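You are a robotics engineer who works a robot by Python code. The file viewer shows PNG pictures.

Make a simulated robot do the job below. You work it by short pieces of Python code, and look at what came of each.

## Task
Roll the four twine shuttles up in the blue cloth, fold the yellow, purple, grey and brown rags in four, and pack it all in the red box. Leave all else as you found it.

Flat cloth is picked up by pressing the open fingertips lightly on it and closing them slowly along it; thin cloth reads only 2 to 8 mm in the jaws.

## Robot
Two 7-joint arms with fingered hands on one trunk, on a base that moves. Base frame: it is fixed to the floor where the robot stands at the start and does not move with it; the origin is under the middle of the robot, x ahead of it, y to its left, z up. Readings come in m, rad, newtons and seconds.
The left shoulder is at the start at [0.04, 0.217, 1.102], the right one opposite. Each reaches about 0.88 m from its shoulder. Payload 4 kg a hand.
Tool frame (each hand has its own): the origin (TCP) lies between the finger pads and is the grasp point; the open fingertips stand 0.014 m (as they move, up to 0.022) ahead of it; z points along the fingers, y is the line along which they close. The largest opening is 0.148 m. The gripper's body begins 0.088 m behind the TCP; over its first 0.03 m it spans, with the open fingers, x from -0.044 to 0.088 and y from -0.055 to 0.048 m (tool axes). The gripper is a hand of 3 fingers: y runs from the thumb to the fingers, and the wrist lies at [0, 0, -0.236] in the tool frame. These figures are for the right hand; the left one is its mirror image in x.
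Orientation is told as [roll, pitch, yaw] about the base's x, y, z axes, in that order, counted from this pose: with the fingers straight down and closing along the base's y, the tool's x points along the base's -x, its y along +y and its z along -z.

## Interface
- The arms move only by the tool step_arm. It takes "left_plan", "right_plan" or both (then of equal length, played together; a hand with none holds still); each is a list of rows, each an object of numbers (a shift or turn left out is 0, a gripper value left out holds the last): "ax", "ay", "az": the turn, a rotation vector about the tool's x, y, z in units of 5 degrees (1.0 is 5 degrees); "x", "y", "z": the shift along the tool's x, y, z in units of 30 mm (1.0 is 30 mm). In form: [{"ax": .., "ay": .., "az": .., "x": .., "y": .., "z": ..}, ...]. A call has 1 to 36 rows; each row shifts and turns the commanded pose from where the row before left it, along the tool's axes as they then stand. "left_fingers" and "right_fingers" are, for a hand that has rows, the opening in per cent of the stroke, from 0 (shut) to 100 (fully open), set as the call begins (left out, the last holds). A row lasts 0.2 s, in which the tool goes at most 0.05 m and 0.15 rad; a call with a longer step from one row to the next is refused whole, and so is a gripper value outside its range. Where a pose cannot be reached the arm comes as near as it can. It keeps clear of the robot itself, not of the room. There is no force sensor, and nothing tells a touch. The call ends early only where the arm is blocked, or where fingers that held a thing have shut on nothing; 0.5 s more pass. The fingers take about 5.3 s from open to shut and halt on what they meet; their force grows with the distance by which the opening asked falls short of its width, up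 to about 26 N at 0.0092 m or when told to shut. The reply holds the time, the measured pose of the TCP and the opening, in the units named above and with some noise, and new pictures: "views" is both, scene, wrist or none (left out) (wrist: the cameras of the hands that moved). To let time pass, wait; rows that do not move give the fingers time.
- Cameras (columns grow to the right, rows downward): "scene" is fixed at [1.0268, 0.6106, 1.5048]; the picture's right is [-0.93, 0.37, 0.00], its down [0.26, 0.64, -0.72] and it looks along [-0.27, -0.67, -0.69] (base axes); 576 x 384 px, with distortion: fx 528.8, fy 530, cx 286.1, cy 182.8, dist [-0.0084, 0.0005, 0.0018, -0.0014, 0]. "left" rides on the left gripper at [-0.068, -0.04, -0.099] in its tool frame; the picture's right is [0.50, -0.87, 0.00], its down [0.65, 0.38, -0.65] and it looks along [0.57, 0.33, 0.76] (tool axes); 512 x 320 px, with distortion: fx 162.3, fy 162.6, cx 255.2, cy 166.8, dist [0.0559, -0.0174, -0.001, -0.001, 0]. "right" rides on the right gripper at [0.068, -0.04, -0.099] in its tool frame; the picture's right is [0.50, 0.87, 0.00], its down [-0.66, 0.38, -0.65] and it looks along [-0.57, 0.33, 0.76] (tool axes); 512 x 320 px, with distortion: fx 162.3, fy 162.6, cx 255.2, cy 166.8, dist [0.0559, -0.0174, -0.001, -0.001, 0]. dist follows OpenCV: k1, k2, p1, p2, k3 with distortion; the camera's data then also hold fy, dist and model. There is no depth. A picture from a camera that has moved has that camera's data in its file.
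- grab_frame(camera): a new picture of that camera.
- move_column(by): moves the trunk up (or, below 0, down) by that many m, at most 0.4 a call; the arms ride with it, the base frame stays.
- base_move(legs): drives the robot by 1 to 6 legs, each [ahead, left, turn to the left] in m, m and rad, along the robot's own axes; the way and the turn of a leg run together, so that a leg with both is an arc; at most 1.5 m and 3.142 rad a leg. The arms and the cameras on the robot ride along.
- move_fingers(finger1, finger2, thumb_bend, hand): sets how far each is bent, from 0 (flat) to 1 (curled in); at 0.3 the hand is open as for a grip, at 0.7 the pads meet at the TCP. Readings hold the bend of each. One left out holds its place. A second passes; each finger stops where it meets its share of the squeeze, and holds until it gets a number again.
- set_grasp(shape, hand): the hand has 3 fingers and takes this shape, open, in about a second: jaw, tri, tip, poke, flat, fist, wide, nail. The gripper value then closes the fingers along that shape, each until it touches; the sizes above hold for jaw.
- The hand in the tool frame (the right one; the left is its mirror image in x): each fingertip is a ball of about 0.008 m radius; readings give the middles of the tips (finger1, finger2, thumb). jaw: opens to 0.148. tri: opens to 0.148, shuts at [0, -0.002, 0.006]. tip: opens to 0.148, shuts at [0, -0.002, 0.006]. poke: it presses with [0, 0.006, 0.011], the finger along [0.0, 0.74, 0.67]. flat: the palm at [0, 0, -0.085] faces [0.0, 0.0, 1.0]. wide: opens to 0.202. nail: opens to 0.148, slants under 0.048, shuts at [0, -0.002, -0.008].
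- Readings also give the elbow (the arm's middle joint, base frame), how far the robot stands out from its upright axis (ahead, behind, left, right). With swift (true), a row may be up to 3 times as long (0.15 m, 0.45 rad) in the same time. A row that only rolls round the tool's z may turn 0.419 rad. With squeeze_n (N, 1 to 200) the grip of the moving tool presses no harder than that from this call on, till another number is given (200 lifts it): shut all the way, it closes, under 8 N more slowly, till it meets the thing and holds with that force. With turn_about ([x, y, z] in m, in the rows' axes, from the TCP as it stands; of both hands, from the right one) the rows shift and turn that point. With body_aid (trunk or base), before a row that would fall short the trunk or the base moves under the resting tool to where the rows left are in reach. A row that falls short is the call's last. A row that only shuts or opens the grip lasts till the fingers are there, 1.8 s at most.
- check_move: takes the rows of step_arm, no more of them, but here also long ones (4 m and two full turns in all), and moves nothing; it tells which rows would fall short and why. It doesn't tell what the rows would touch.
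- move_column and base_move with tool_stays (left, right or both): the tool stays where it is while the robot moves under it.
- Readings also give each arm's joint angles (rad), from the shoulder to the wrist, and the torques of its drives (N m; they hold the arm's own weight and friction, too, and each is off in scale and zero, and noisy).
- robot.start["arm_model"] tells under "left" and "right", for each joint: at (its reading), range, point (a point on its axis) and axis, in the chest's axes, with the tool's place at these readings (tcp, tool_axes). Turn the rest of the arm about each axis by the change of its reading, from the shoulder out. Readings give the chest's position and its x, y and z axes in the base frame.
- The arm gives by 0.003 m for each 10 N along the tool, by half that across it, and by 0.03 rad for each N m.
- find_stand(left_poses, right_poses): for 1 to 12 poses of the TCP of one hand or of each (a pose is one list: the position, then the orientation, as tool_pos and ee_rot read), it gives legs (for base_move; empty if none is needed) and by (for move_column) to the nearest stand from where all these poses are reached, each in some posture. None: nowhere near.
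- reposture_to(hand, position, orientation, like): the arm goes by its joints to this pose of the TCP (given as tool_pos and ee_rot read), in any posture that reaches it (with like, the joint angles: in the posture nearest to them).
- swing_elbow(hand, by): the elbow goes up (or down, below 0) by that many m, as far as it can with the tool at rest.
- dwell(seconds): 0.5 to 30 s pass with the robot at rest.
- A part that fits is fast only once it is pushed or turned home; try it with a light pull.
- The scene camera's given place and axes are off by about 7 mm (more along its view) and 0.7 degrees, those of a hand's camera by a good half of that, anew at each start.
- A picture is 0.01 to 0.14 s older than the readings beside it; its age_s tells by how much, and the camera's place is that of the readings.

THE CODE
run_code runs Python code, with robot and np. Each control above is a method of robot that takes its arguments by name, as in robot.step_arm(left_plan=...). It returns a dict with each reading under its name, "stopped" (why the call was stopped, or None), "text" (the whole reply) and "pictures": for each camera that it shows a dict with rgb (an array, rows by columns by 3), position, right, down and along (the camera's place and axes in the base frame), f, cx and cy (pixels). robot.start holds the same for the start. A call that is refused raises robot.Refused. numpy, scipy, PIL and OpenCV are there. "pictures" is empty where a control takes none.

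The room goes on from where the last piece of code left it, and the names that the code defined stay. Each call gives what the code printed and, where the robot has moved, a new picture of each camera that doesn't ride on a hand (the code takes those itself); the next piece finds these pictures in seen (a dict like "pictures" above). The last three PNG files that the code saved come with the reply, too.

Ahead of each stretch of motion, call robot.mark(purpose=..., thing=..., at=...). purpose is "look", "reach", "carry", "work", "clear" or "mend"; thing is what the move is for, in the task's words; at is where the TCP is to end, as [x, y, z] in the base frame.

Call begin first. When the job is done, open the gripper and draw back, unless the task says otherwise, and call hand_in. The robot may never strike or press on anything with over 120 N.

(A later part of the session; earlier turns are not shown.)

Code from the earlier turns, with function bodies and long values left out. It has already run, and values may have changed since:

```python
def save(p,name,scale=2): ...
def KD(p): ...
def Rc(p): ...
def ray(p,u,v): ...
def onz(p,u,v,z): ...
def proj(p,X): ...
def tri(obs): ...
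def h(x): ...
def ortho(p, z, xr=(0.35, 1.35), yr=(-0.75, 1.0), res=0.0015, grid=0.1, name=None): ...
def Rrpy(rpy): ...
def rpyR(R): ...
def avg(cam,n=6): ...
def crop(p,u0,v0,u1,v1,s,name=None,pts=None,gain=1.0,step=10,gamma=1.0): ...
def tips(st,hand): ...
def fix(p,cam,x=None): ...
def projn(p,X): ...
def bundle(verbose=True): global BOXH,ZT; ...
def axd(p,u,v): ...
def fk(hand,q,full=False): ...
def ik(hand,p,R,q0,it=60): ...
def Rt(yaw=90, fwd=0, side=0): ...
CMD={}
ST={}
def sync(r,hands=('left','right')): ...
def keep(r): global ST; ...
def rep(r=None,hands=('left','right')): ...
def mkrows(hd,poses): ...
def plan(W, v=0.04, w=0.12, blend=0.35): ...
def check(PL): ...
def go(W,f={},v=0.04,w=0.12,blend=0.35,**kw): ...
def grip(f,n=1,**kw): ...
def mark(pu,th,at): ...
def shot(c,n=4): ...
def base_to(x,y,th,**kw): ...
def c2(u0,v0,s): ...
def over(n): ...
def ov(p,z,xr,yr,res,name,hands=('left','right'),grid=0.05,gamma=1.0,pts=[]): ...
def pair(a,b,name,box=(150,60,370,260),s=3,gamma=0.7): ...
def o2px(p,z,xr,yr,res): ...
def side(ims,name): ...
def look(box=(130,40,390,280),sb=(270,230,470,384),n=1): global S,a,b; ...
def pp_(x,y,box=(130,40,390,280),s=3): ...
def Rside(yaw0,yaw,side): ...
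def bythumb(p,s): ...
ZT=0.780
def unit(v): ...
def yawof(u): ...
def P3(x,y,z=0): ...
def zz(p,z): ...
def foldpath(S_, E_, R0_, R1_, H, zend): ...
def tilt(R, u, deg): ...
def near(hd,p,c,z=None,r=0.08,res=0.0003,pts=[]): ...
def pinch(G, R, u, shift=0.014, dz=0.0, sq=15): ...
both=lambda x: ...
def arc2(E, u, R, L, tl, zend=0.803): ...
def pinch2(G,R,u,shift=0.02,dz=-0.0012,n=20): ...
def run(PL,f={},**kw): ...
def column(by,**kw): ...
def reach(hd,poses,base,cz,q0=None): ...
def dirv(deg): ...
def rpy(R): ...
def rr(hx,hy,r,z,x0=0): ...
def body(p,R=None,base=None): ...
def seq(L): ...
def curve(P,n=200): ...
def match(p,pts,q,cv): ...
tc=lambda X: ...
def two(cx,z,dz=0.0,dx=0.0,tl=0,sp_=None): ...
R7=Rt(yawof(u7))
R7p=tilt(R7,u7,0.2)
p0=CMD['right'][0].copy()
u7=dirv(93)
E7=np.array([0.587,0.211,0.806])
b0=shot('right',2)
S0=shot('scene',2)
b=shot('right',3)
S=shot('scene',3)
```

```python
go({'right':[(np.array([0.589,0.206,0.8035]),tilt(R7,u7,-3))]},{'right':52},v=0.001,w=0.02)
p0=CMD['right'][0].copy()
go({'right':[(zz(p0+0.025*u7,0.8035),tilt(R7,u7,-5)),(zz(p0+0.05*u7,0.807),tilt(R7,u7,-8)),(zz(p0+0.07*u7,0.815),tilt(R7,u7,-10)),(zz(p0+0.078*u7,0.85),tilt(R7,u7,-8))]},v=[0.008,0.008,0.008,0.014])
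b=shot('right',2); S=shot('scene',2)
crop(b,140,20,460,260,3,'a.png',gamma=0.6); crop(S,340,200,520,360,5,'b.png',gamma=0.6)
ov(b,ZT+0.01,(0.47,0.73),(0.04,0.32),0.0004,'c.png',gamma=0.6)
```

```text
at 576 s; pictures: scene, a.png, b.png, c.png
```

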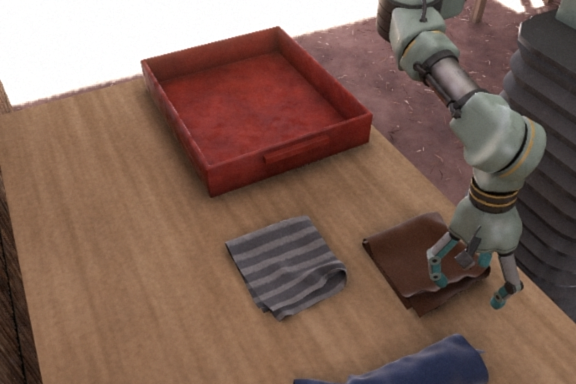

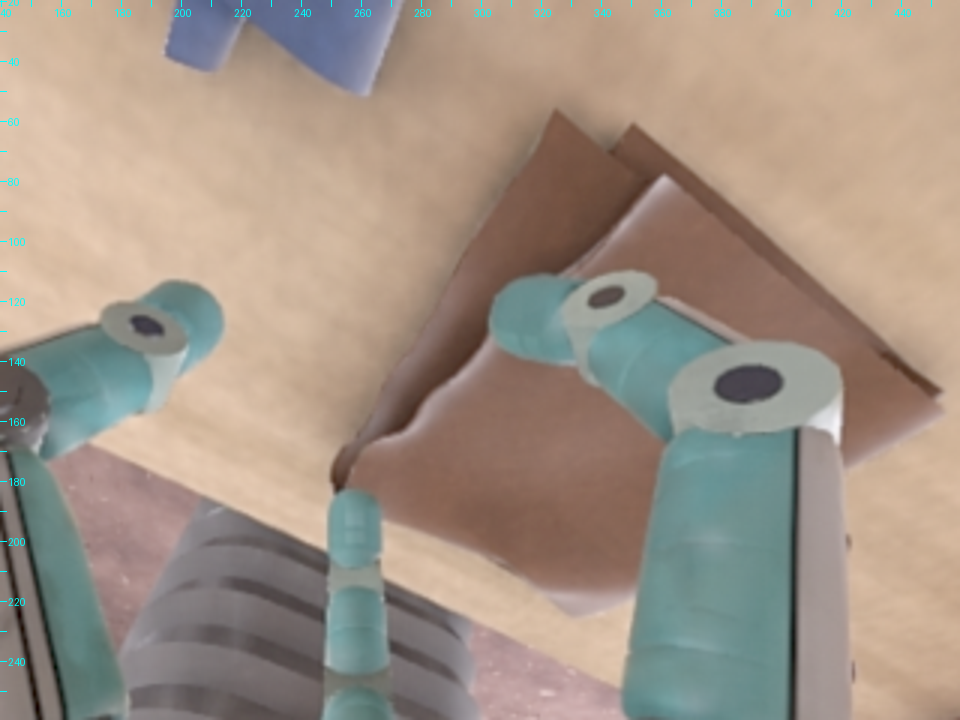

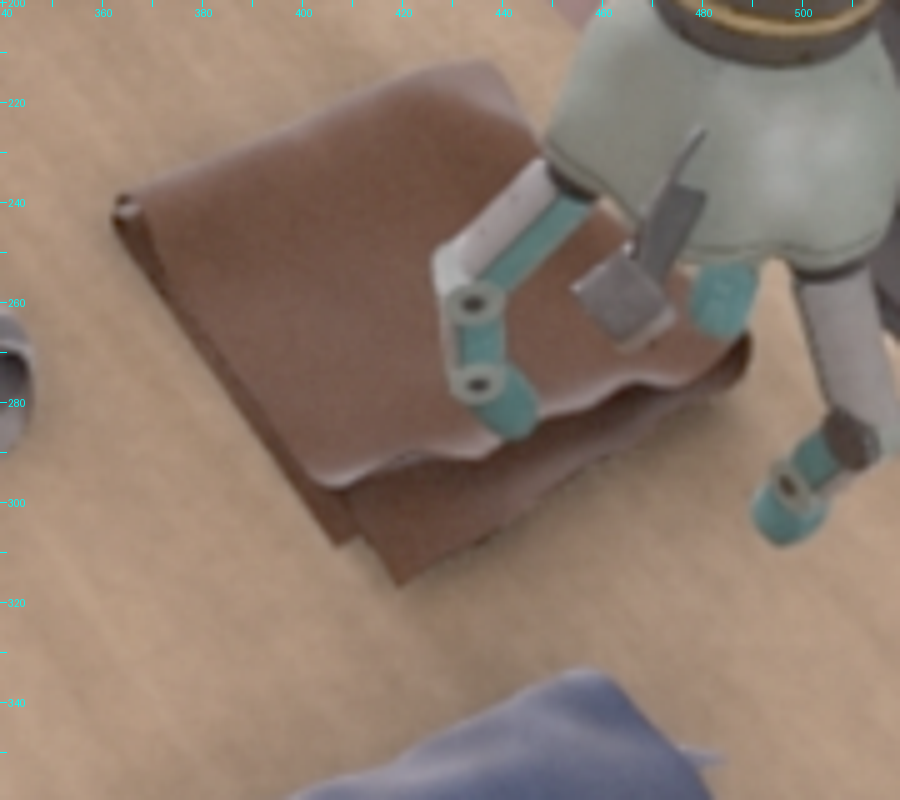

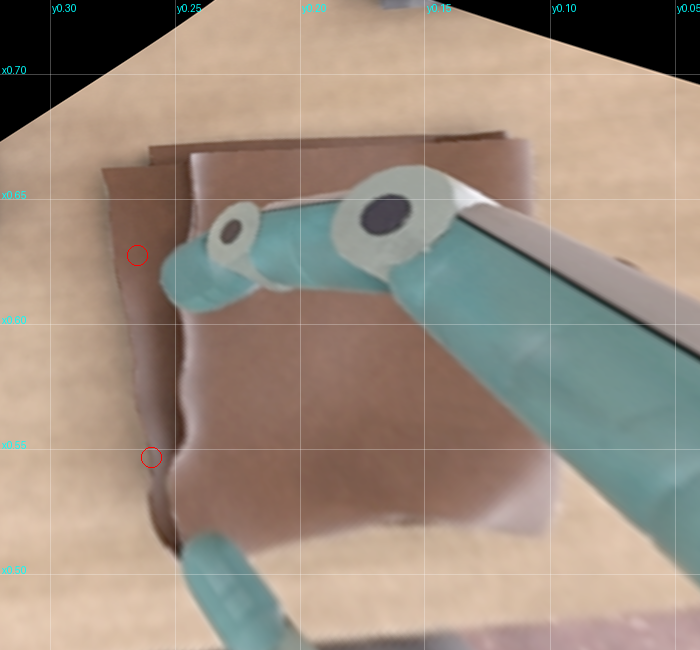

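```python
mark('reach','brown rag',[0.592,0.11,0.794])
r=base_to(0.207,0.03,0.087); rep()
go({'right':[(np.array([0.60,0.135,0.87]),Rt(184))]},{'right':36},v=0.02)
b=shot('right',3); S=shot('scene',3)
crop(b,60,20,420,300,3,'a.png',gamma=0.6)
side([ov(p,ZT+0.008,(0.47,0.73),(0.04,0.32),0.0004,None,gamma=0.6) for p in (S,b)],'c.png')
```

```text
t 578.1 stopped: None base [0.2056, 0.03, 0.089] chest [0.2109, 0.0364, 1.1853]
left [0.6055 0.3638 0.9546] [-0.1  0.2 93.9] w 0.0532 err mm [0. 0. 0.] deg [0. 0. 0.]
   tips [[-0.0306, 0.0174, 0.0066], [0.03, 0.0165, 0.0066], [0.0004, -0.0349, 0.0064]] bend [0.56, 0.56, 0.56]
   q [1.658, 1.03, -1.66, 2.063, -2.133, 1.861, 0.417] tq [10.16, -0.68, 6.96, -0.88, -0.06, 0.03, 0.16] elbow [0.413, 0.567, 1.202]
right [0.6511 0.2064 0.8499] [  -8.2    0.2 -176. ] w 0.0759 err mm [0. 0. 0.] deg [0. 0. 0.]
   tips [[0.0406, 0.0228, 0.0057], [-0.0401, 0.0232, 0.0056], [0.0002, -0.0458, 0.0058]] bend [0.5, 0.5, 0.49]
   q [1.435, -0.037, -1.714, 1.433, -2.126, 1.508, -0.503] tq [18.29, 0.15, 7.45, 1.35, 0.16, -0.19, -0.04] elbow [0.62, -0.105, 1.132]
at 580 s; pictures: scene, a.png, c.png
```

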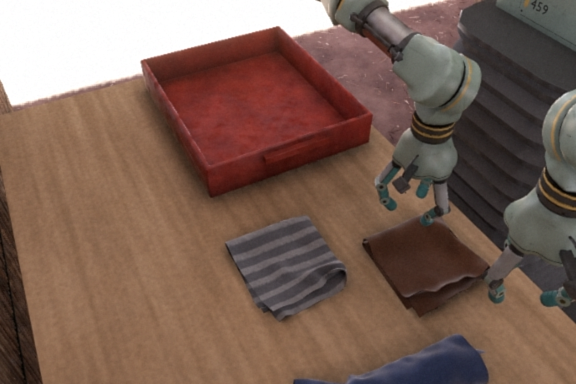

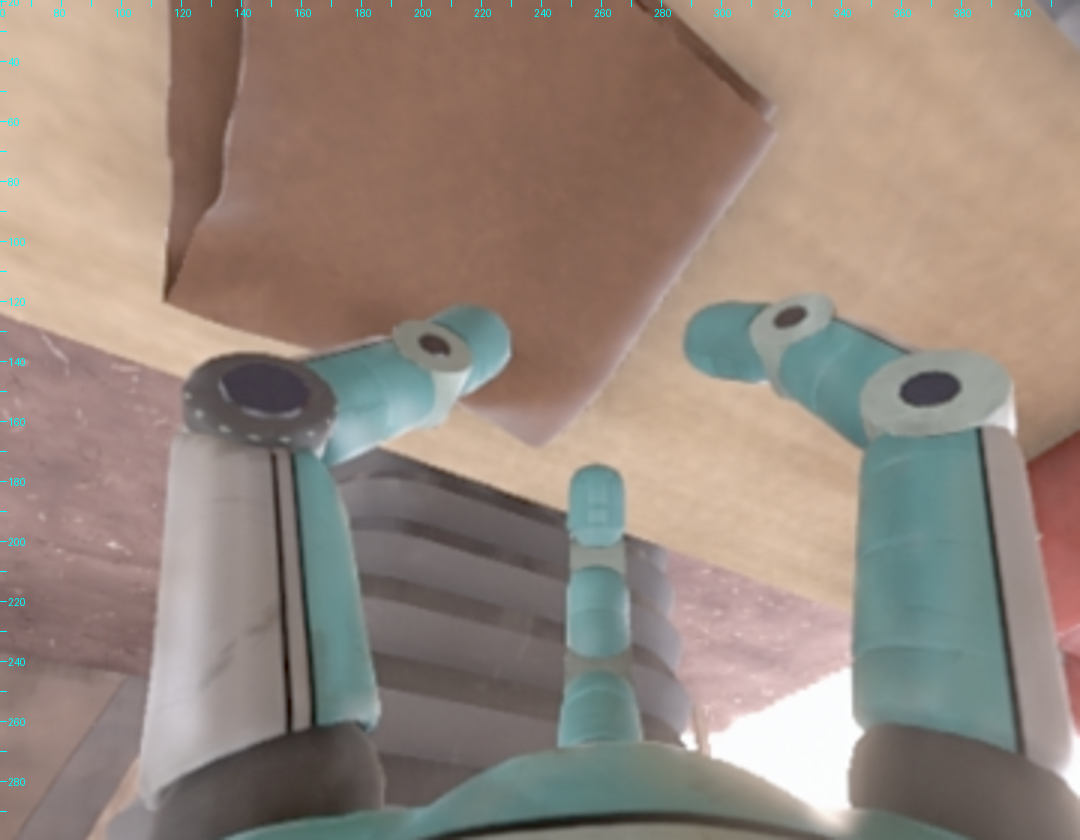

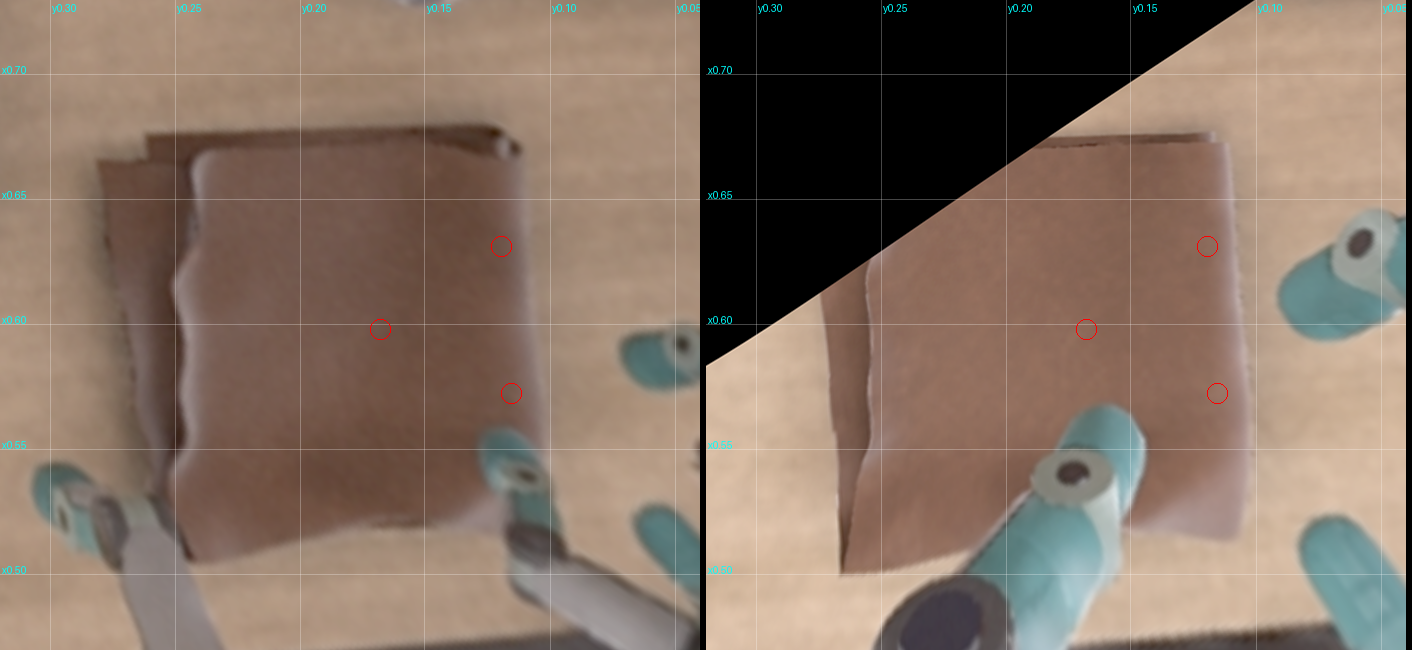

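```python
def packpinch(hd,g,u,sq=8,op=34,tl=-2.5,z=0.7925,shift=0.008,n=13):
    R=tilt(Rt(yawof(u)),u,tl)
    go({hd:[(zz(g,0.825),R),(zz(g,0.806),R),(zz(g,z),R)]},{hd:op},v=[0.025,0.012,0.005]); rep(hands=[hd])
    p0=shot(hd,2)
    run(plan({hd:[(zz(g+shift*u,z),R)]},v=shift/n),{hd:0},squeeze_n=sq); rep(hands=[hd])
    return p0
u8=dirv(94); g8=np.array([0.595,0.1115,0])
b0=packpinch('right',g8,u8)
b=shot('right',2); S=shot('scene',2)
side([crop(b0,150,60,370,240,3,gamma=0.6),crop(b,150,60,370,240,3,gamma=0.6)],'a.png'); crop(S,340,170,500,330,6,'b.png',gamma=0.6)
```

```text
t 581.5 stopped: None base [0.2056, 0.03, 0.089] chest [0.2105, 0.0347, 1.1854]
right [0.5953 0.1109 0.7953] [  -2.5    0.1 -176.1] w 0.0518 err mm [ 0.3 -0.6  2.8] deg [ 0.  -0.1 -0.1]
   tips [[0.0279, 0.0171, 0.005], [-0.0286, 0.0165, 0.0049], [-0.0001, -0.0326, 0.0049]] bend [0.57, 0.57, 0.56]
   q [1.386, 0.133, -1.854, 1.784, -2.278, 1.511, -0.278] tq [14.7, -0.45, 4.85, 1.34, -0.01, -0.24, -0.07] elbow [0.624, -0.168, 1.11]
t 587.2 stopped: None base [0.2056, 0.03, 0.089] chest [0.2108, 0.0343, 1.1853]
right [0.5952 0.1173 0.7956] [  -2.4    0.1 -176.1] w 0.0129 err mm [ 0.8 -2.2  3.1] deg [-0.1 -0.1 -0.1]
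   tips [[0.0039, -0.0023, 0.0058], [-0.0062, 0.001, 0.0056], [-0.0001, -0.0211, 0.0044]] bend [0.72, 0.71, 0.61]
   q [1.386, 0.115, -1.852, 1.768, -2.274, 1.515, -0.278] tq [14.32, -1.74, 5.67, 1.03, -0.13, -0.75, -0.05] elbow [0.624, -0.161, 1.11]
at 587 s; pictures: scene, a.png, b.png
```

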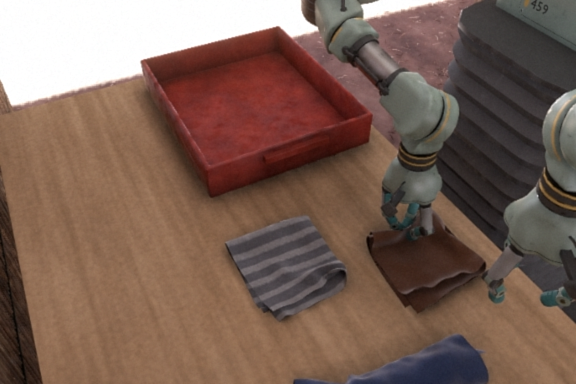

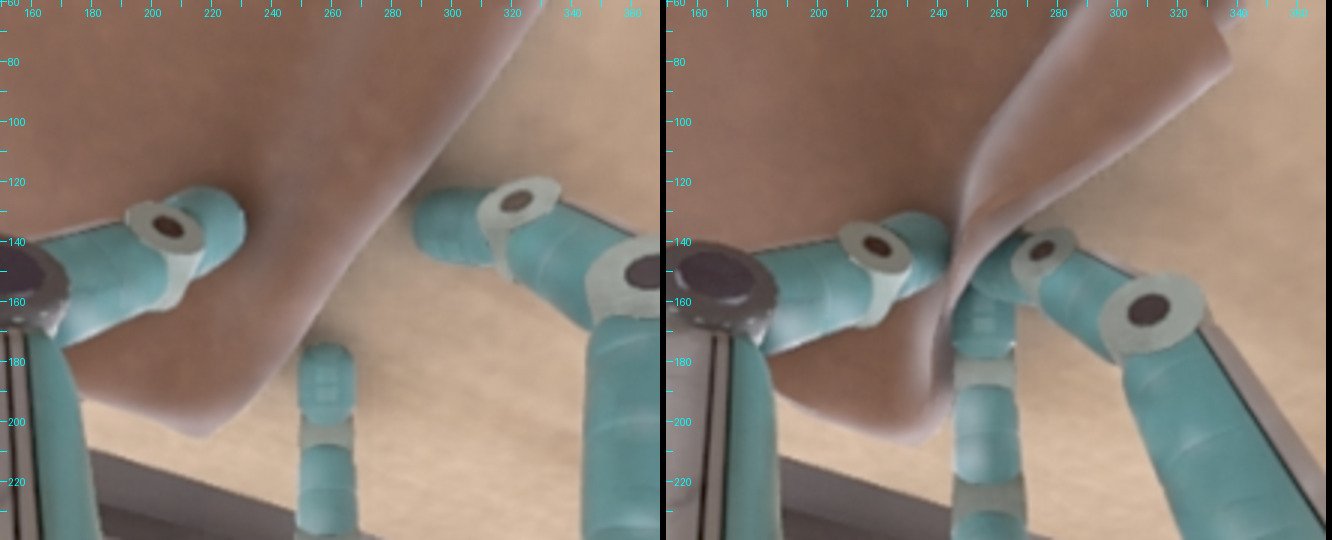

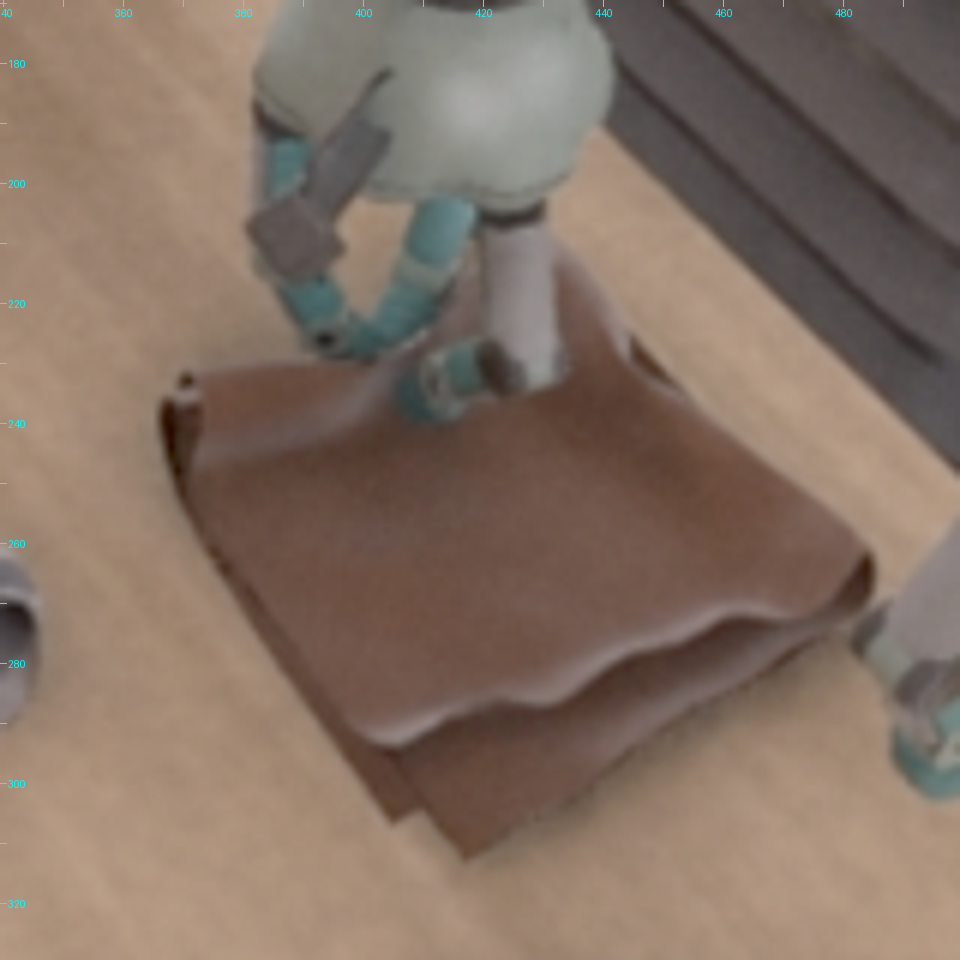

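```python
grip({'right':0},squeeze_n=12)
mark('carry','brown rag',[0.645,-0.275,0.81])
p0=CMD['right'][0].copy(); R8=Rt(yawof(u8))
go({'right':[(zz(p0,0.808),R8),(zz(p0+0.01*u8,0.88),R8),(zz(p0+0.015*u8,0.97),R8),(np.array([0.61,0.06,1.04]),R8)]},v=[0.008,0.022,0.025,0.025]); rep(hands=['right'])
b=shot('right',2); S=shot('scene',2); a=shot('left',2)
side([crop(S,330,40,500,260,4,gamma=0.6),crop(b,130,0,380,260,3,gamma=0.6)],'a.png'); crop(a,200,120,460,320,4,'b.png',gamma=0.6)
```

```text
t 591.2 stopped: None base [0.2056, 0.03, 0.089] chest [0.2115, 0.0346, 1.1849]
right [0.6105 0.0587 1.0401] [   0.    0. -176.] w 0.0119 err mm [ 0.5 -1.3  0.1] deg [ 0.  0. -0.]
   tips [[0.0028, -0.0019, 0.006], [-0.0065, -0.0005, 0.0057], [0.0001, -0.0201, 0.003]] bend [0.72, 0.71, 0.62]
   q [1.848, 0.284, -1.602, 1.922, -1.892, 1.845, -0.51] tq [17.37, 1.37, 6.91, -0.32, 0.17, 0.04, -0.07] elbow [0.616, -0.223, 1.283]
at 593 s; pictures: scene, a.png, b.png
```

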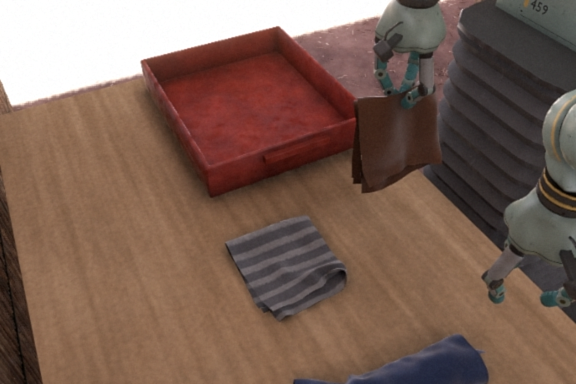

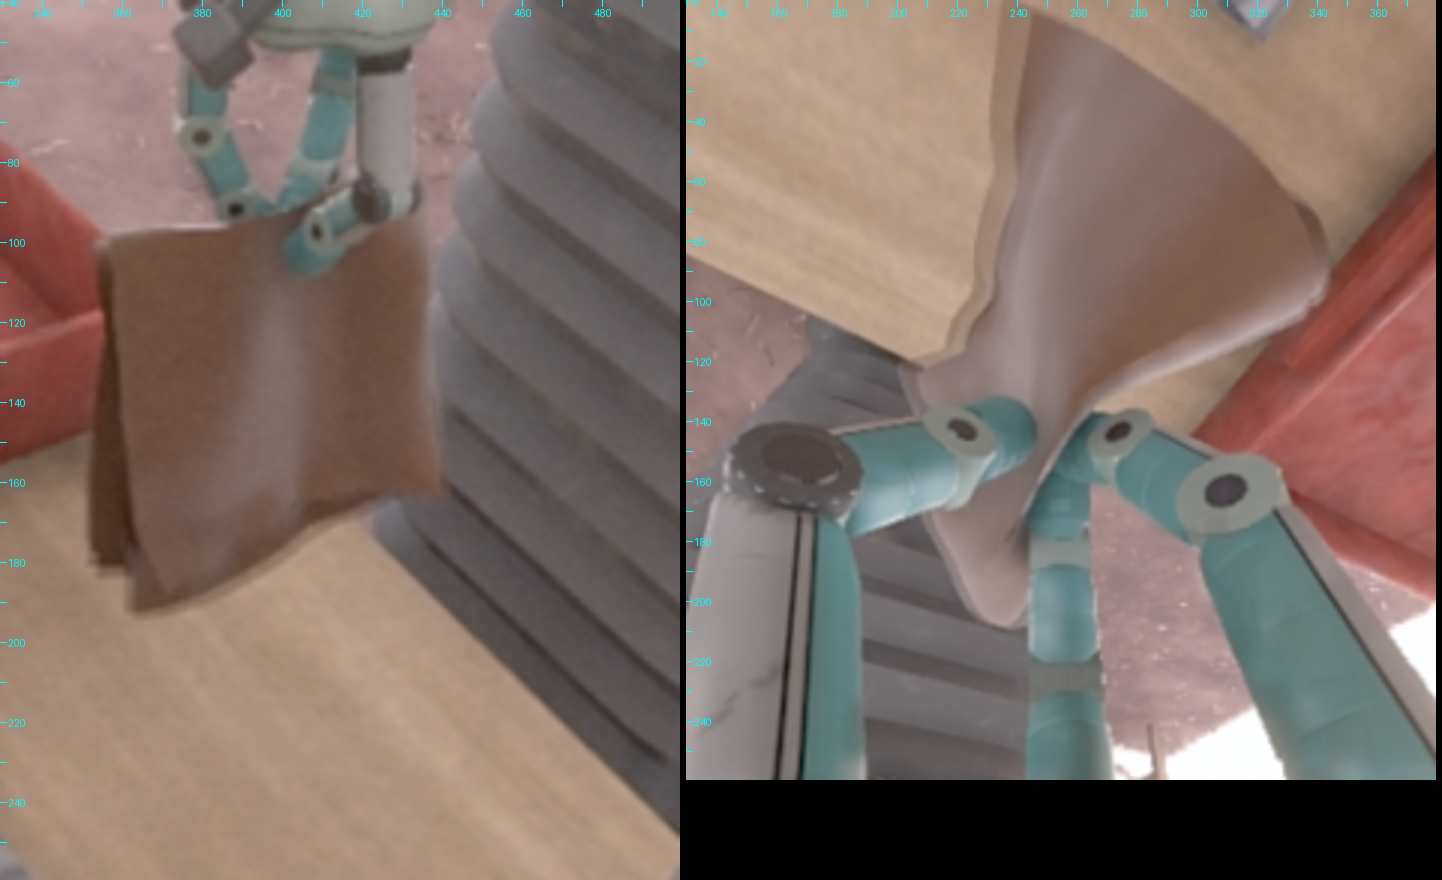

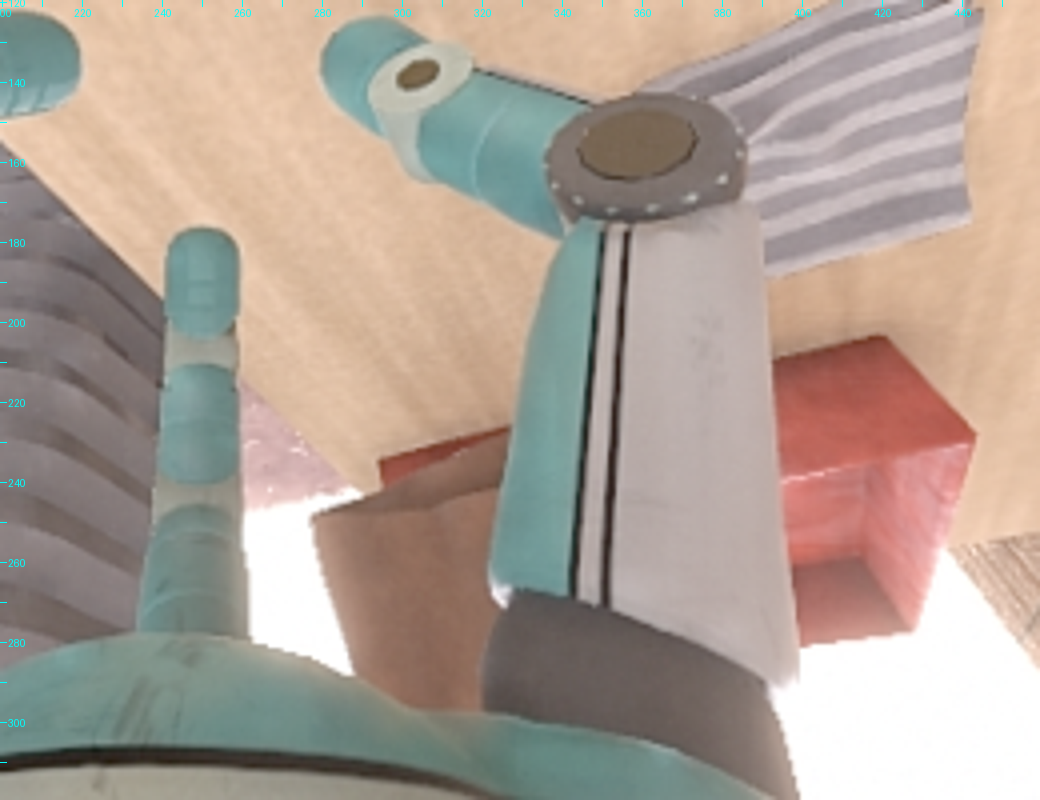

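```python
rep()
S=shot('scene',4); save(S,'s.png',2)
Rr=shot('right',3); save(Rr,'r.png',2)
Ll=shot('left',3); save(Ll,'l.png',2)
```

```text
t 591.2 stopped: None base [0.2056, 0.03, 0.089] chest [0.2115, 0.0346, 1.1849]
left [0.6062 0.363  0.9545] [ 0.   0.1 93.9] w 0.0532 err mm [ 0.7 -0.8 -0.1] deg [ 0.   0.1 -0. ]
   tips [[-0.0306, 0.0174, 0.0066], [0.03, 0.0165, 0.0066], [0.0004, -0.0349, 0.0064]] bend [0.56, 0.56, 0.56]
   q [1.658, 1.031, -1.66, 2.061, -2.133, 1.861, 0.415] tq [9.93, 0.6, 6.76, -1.28, -0.03, -0.04, 0.03] elbow [0.413, 0.568, 1.202]
right [0.6105 0.0587 1.0401] [   0.    0. -176.] w 0.0119 err mm [ 0.5 -1.3  0.1] deg [ 0.  0. -0.]
   tips [[0.0028, -0.0019, 0.006], [-0.0065, -0.0005, 0.0057], [0.0001, -0.0201, 0.003]] bend [0.72, 0.71, 0.62]
   q [1.848, 0.284, -1.602, 1.922, -1.892, 1.845, -0.51] tq [17.37, 1.37, 6.91, -0.32, 0.17, 0.04, -0.07] elbow [0.616, -0.223, 1.283]
at 593 s; pictures: s.png, r.png, l.png
```

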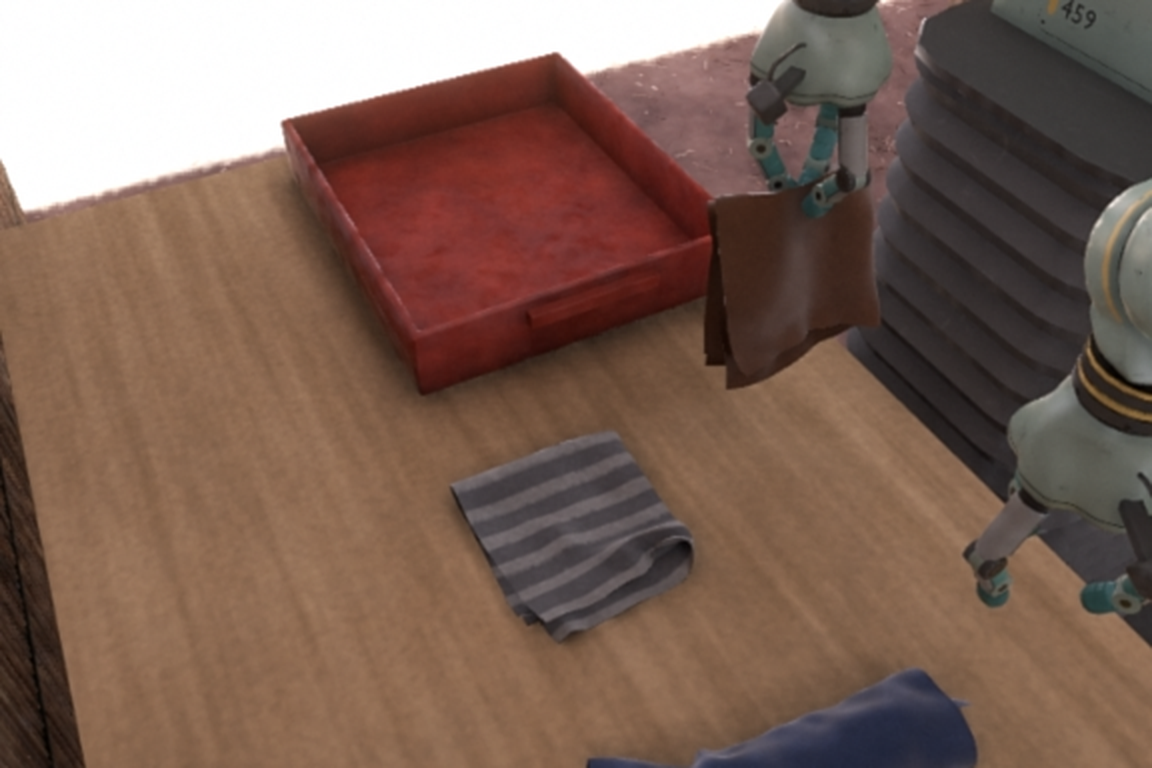

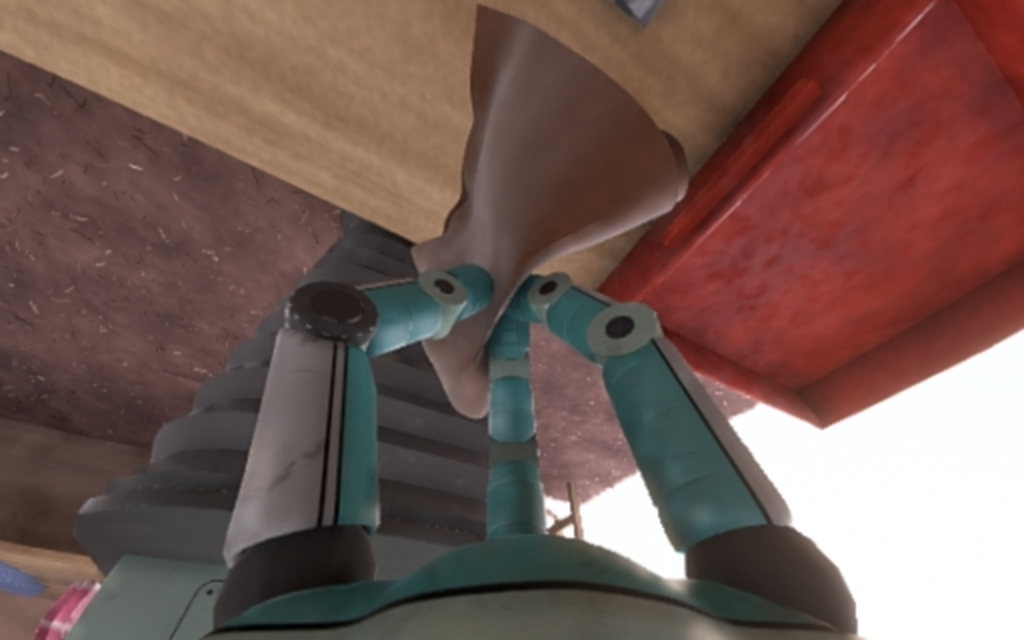

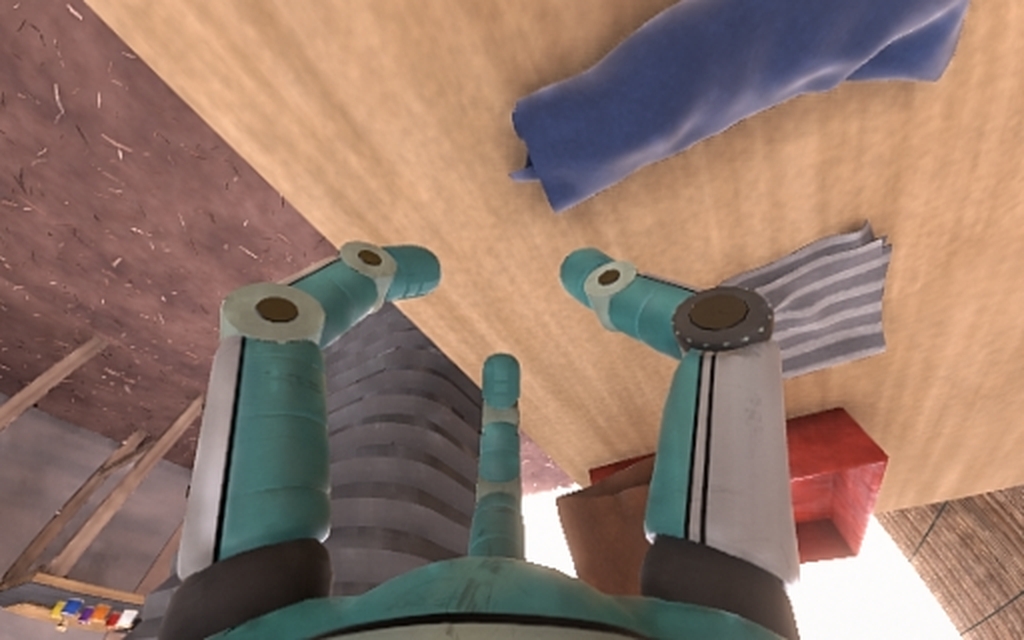

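```python
a=crop(S,130,15,370,205,5,'a.png',gamma=0.7)
b=crop(Rr,290,0,512,230,4,'b.png',gamma=0.8)
print(tri([(S,276.5,51.5),(Rr,402.5,195.5)]))
print(tri([(S,278,26.5),(Rr,411,213.5)]))
for uv in [(276.5,51.5),(160,82)]:
    for z in (0.783,0.79,0.80): print(uv,z,onz(S,*uv,z))
```

```text
(array([ 0.5944, -0.4875,  0.8166]), [0.0035, 0.0035])
(array([ 0.5736, -0.5291,  0.8561]), [0.0002, 0.0002])
(276.5, 51.5) 0.783 [ 0.5764 -0.5347  0.783 ]
(276.5, 51.5) 0.79 [ 0.5808 -0.5236  0.79  ]
(276.5, 51.5) 0.8 [ 0.587  -0.5076  0.8   ]
(160, 82) 0.783 [ 0.8888 -0.5107  0.783 ]
(160, 82) 0.79 [ 0.89   -0.4998  0.79  ]
(160, 82) 0.8 [ 0.8919 -0.4842  0.8   ]
at 593 s; pictures: a.png, b.png
```

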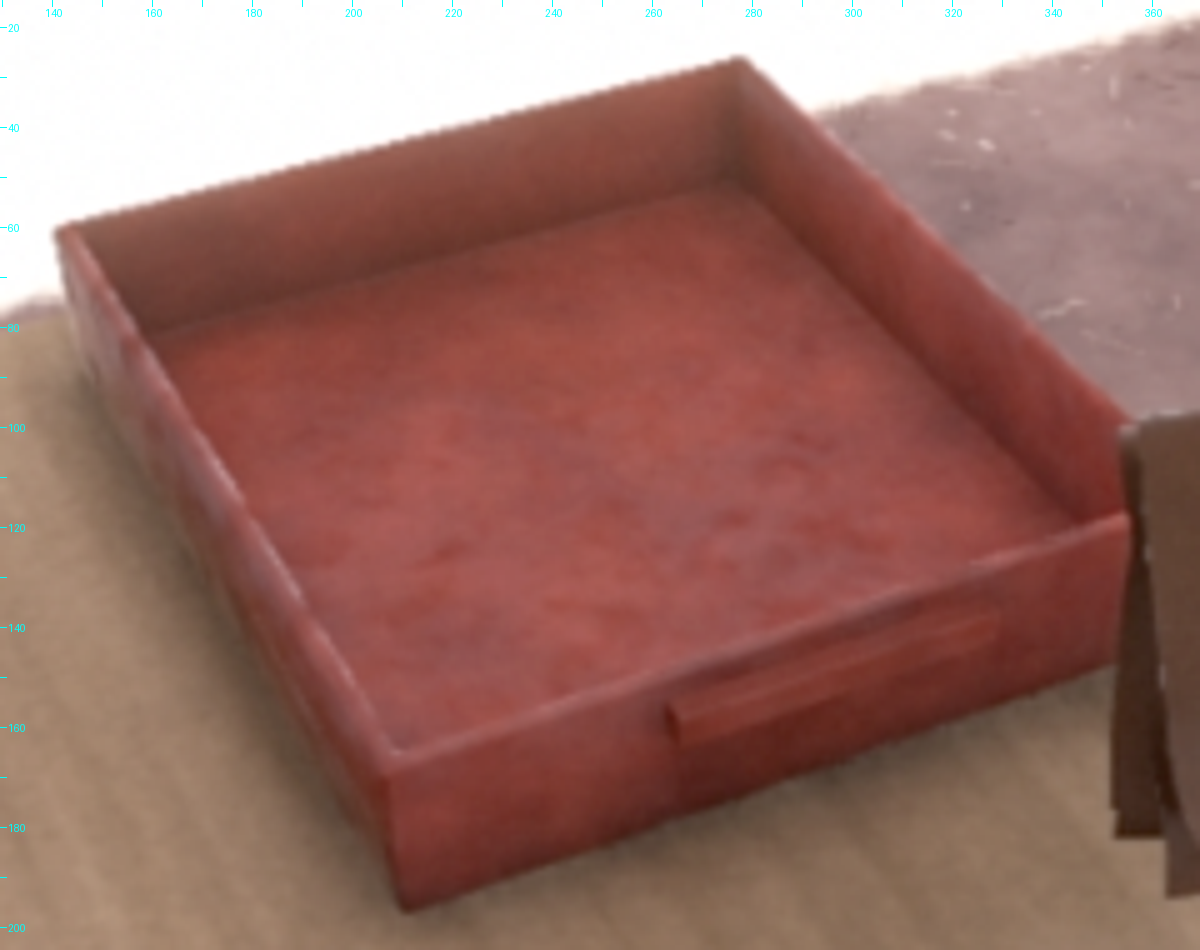

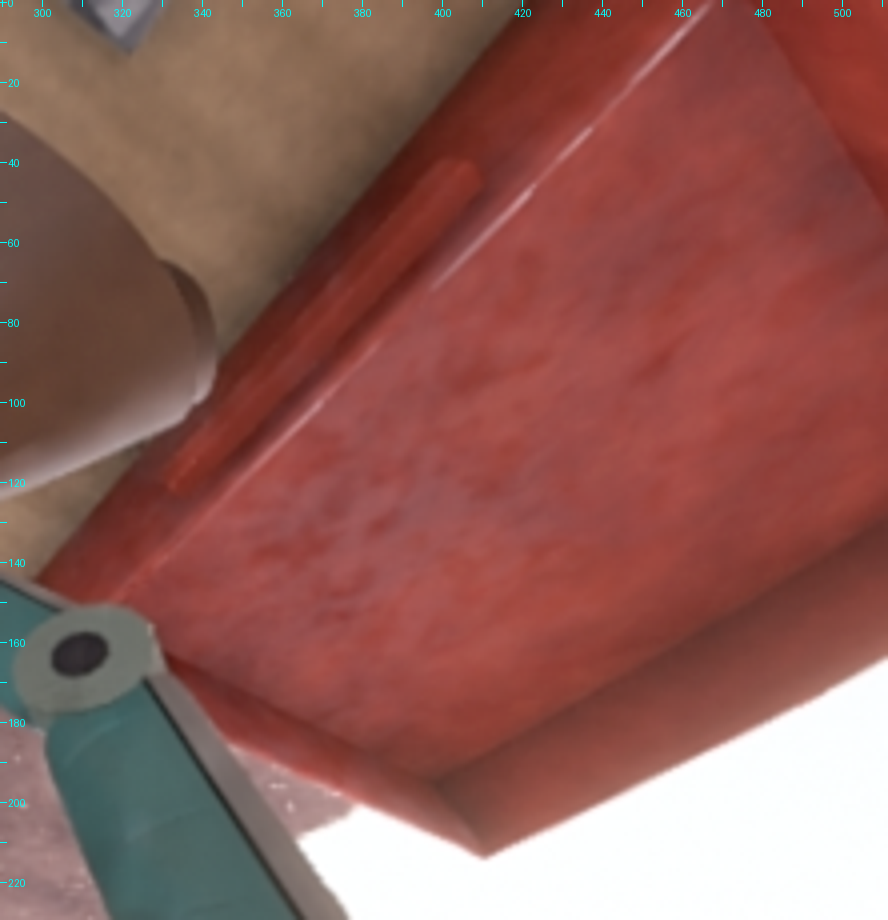

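```python
def onplane(p,u,v,X0,n):
    o,d=ray(p,u,v); return o+d*np.dot(np.array(X0)-o,n)/np.dot(d,n)
T=np.array(ST['right_tool_pos']); u8=dirv(94)
for nm,uv,off in [('topfar',(356,99),0.0),('topnear',(434,93),0.0),('botfar',(363.5,193.5),0.025),('botnear',(439,162.5),0.02),('botfar2',(353.5,182),0.0)]:
    X=onplane(S,*uv,T+off*u8,u8); print(nm,X.round(3),(X-T).round(3), 'along',round(float((X-T)@dirv(4)),3))
print(tri([(S,363.5,193.5),(Rr,239,2.5)]))
print(tri([(S,439,162.5),(Rr,206,124)]))
BC=np.array([0.728,-0.315,0]); BU=dirv(5.1); BV=dirv(95.1); ZB=0.786
bx=lambda u,v,z: BC+u*BU+v*BV+np.array([0,0,z])
R9=Rt(185.1)
poses=[(bx(-0.08,0.15,1.04),R9),(bx(-0.08,0.15,0.95),R9),(bx(-0.08,0.09,0.87),R9),(bx(-0.08,0.02,0.81),R9),(bx(0.08,0.15,1.04),R9),(bx(0.08,0.15,0.95),R9),(bx(0.08,0.02,0.81),R9)]
print(reach('right',poses,ST['robot x, y, heading'],ST['chest position'][2]))
crop(S,330,60,470,210,6,'a.png',gamma=0.7);
```

```text
topfar [0.688 0.064 1.055] [0.077 0.005 0.015] along 0.078
topnear [0.54  0.054 1.02 ] [-0.071 -0.005 -0.02 ] along -0.071
botfar [0.668 0.088 0.876] [ 0.057  0.029 -0.164] along 0.059
botnear [0.509 0.072 0.877] [-0.102  0.013 -0.163] along -0.101
botfar2 [0.674 0.063 0.883] [ 0.064  0.004 -0.157] along 0.064
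(array([0.6818, 0.1198, 0.9103]), [0.0065, 0.0065])
(array([0.5377, 0.1014, 0.9112]), [0.0005, 0.0005])
['0:j4 0.41', '0:j4 0.37', '0:j4 0.44', '0:j4 0.59', '0:j3 0.73', '0:j3 0.74', '0:j3 0.72']
at 593 s; pictures: a.png
```

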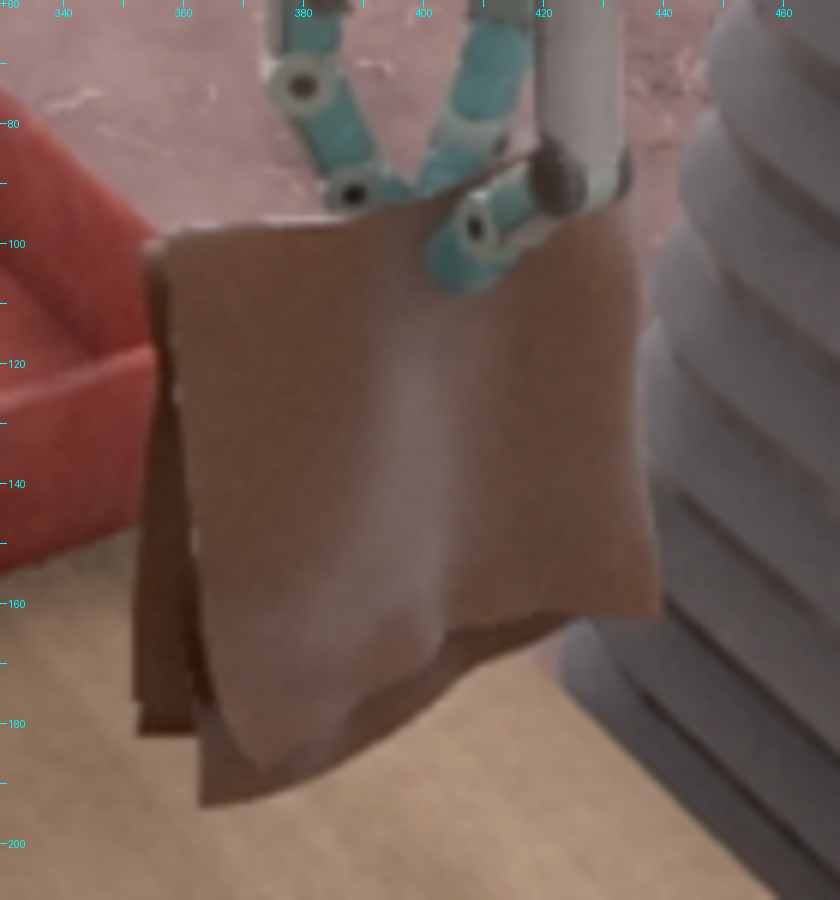

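```python
mark('carry','brown rag',bx(-0.08,0.02,0.81))
go({'right':[(bx(-0.08,0.115,1.04),R9),(bx(-0.08,0.12,0.985),R9),(bx(-0.08,0.135,0.955),R9)]},v=[0.03,0.02,0.015],blend=0.3)
rep(hands=['right'])
S=shot('scene',3); crop(S,130,0,400,210,4,'a.png',gamma=0.7)
Rr=shot('right',2); save(Rr,'r.png',2)
```

```text
t 596.7 stopped: None base [0.2056, 0.03, 0.089] chest [0.2114, 0.0333, 1.1849]
right [ 0.6368 -0.1896  0.9543] [  -0.1   -0.1 -175.1] w 0.0119 err mm [ 0.5 -2.  -0.7] deg [ 0.1  0.1 -0.2]
   tips [[0.0028, -0.0019, 0.006], [-0.0065, -0.0005, 0.0057], [0.0001, -0.0201, 0.003]] bend [0.72, 0.71, 0.62]
   q [1.777, 0.97, -1.819, 2.15, -2.049, 1.733, -0.937] tq [13.5, -1.62, 7.05, 0.66, 0.05, -0.06, 0.03] elbow [0.517, -0.443, 1.226]
at 597 s; pictures: scene, a.png, r.png
```

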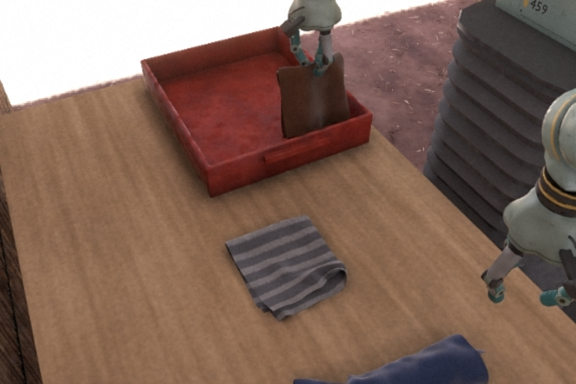

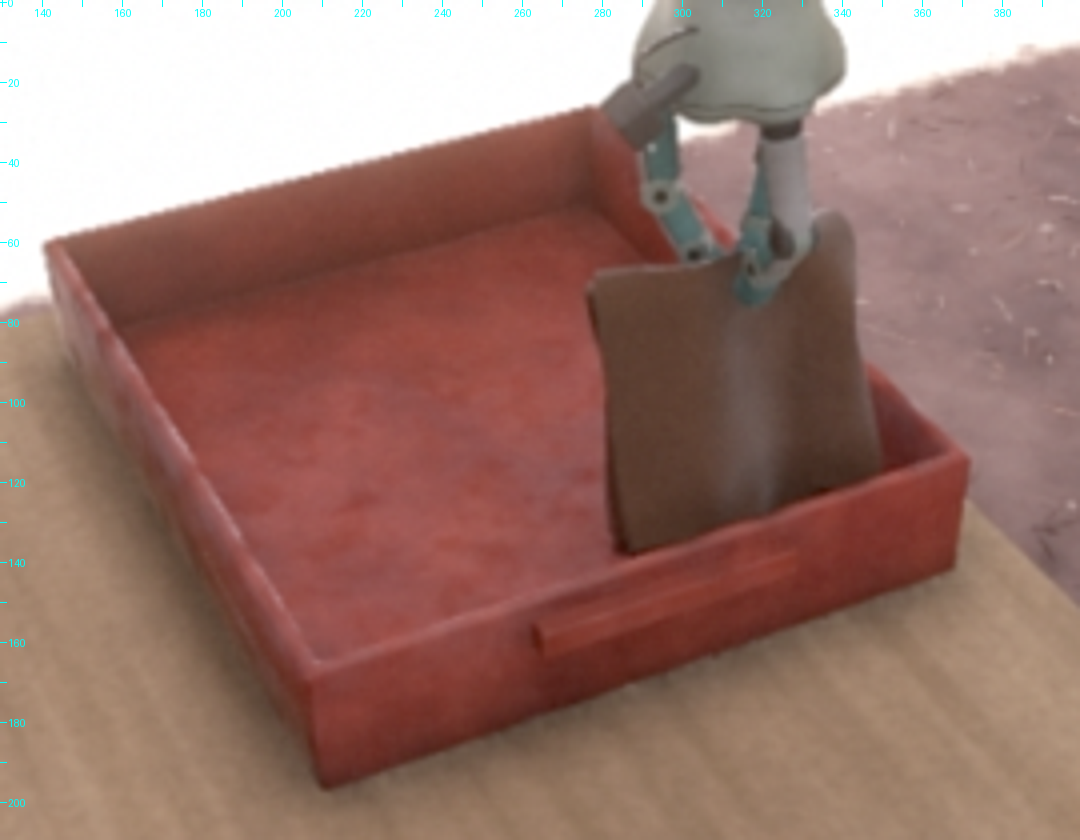

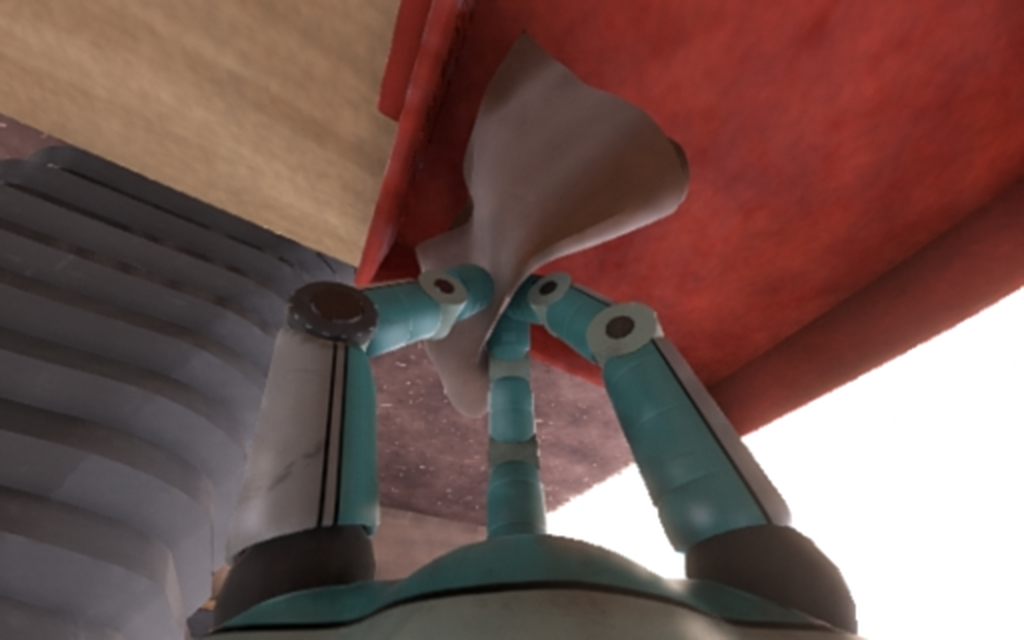

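```python
go({'right':[(bx(-0.08,0.135,0.935),R9),(bx(-0.08,0.095,0.888),R9),(bx(-0.08,0.05,0.838),R9),(bx(-0.08,0.022,0.810),R9)]},v=[0.012,0.014,0.014,0.01])
rep(hands=['right'])
S=shot('scene',3); crop(S,130,0,400,210,4,'a.png',gamma=0.7)
Rr=shot('right',2); save(Rr,'r.png',2)
```

```text
t 601.0 stopped: None base [0.2056, 0.03, 0.089] chest [0.2108, 0.0329, 1.1849]
right [ 0.6463 -0.3024  0.8097] [  -0.2    0.  -175. ] w 0.0119 err mm [-0.1 -2.2 -0.3] deg [ 0.2  0.  -0.1]
   tips [[0.0028, -0.0019, 0.006], [-0.0065, -0.0005, 0.0057], [0.0001, -0.0201, 0.003]] bend [0.72, 0.71, 0.62]
   q [1.478, 1.159, -1.923, 1.936, -2.168, 1.388, -1.14] tq [11.29, 1.52, 6.26, 1.04, 0.11, -0.07, -0.05] elbow [0.464, -0.487, 1.159]
at 601 s; pictures: scene, a.png, r.png
```

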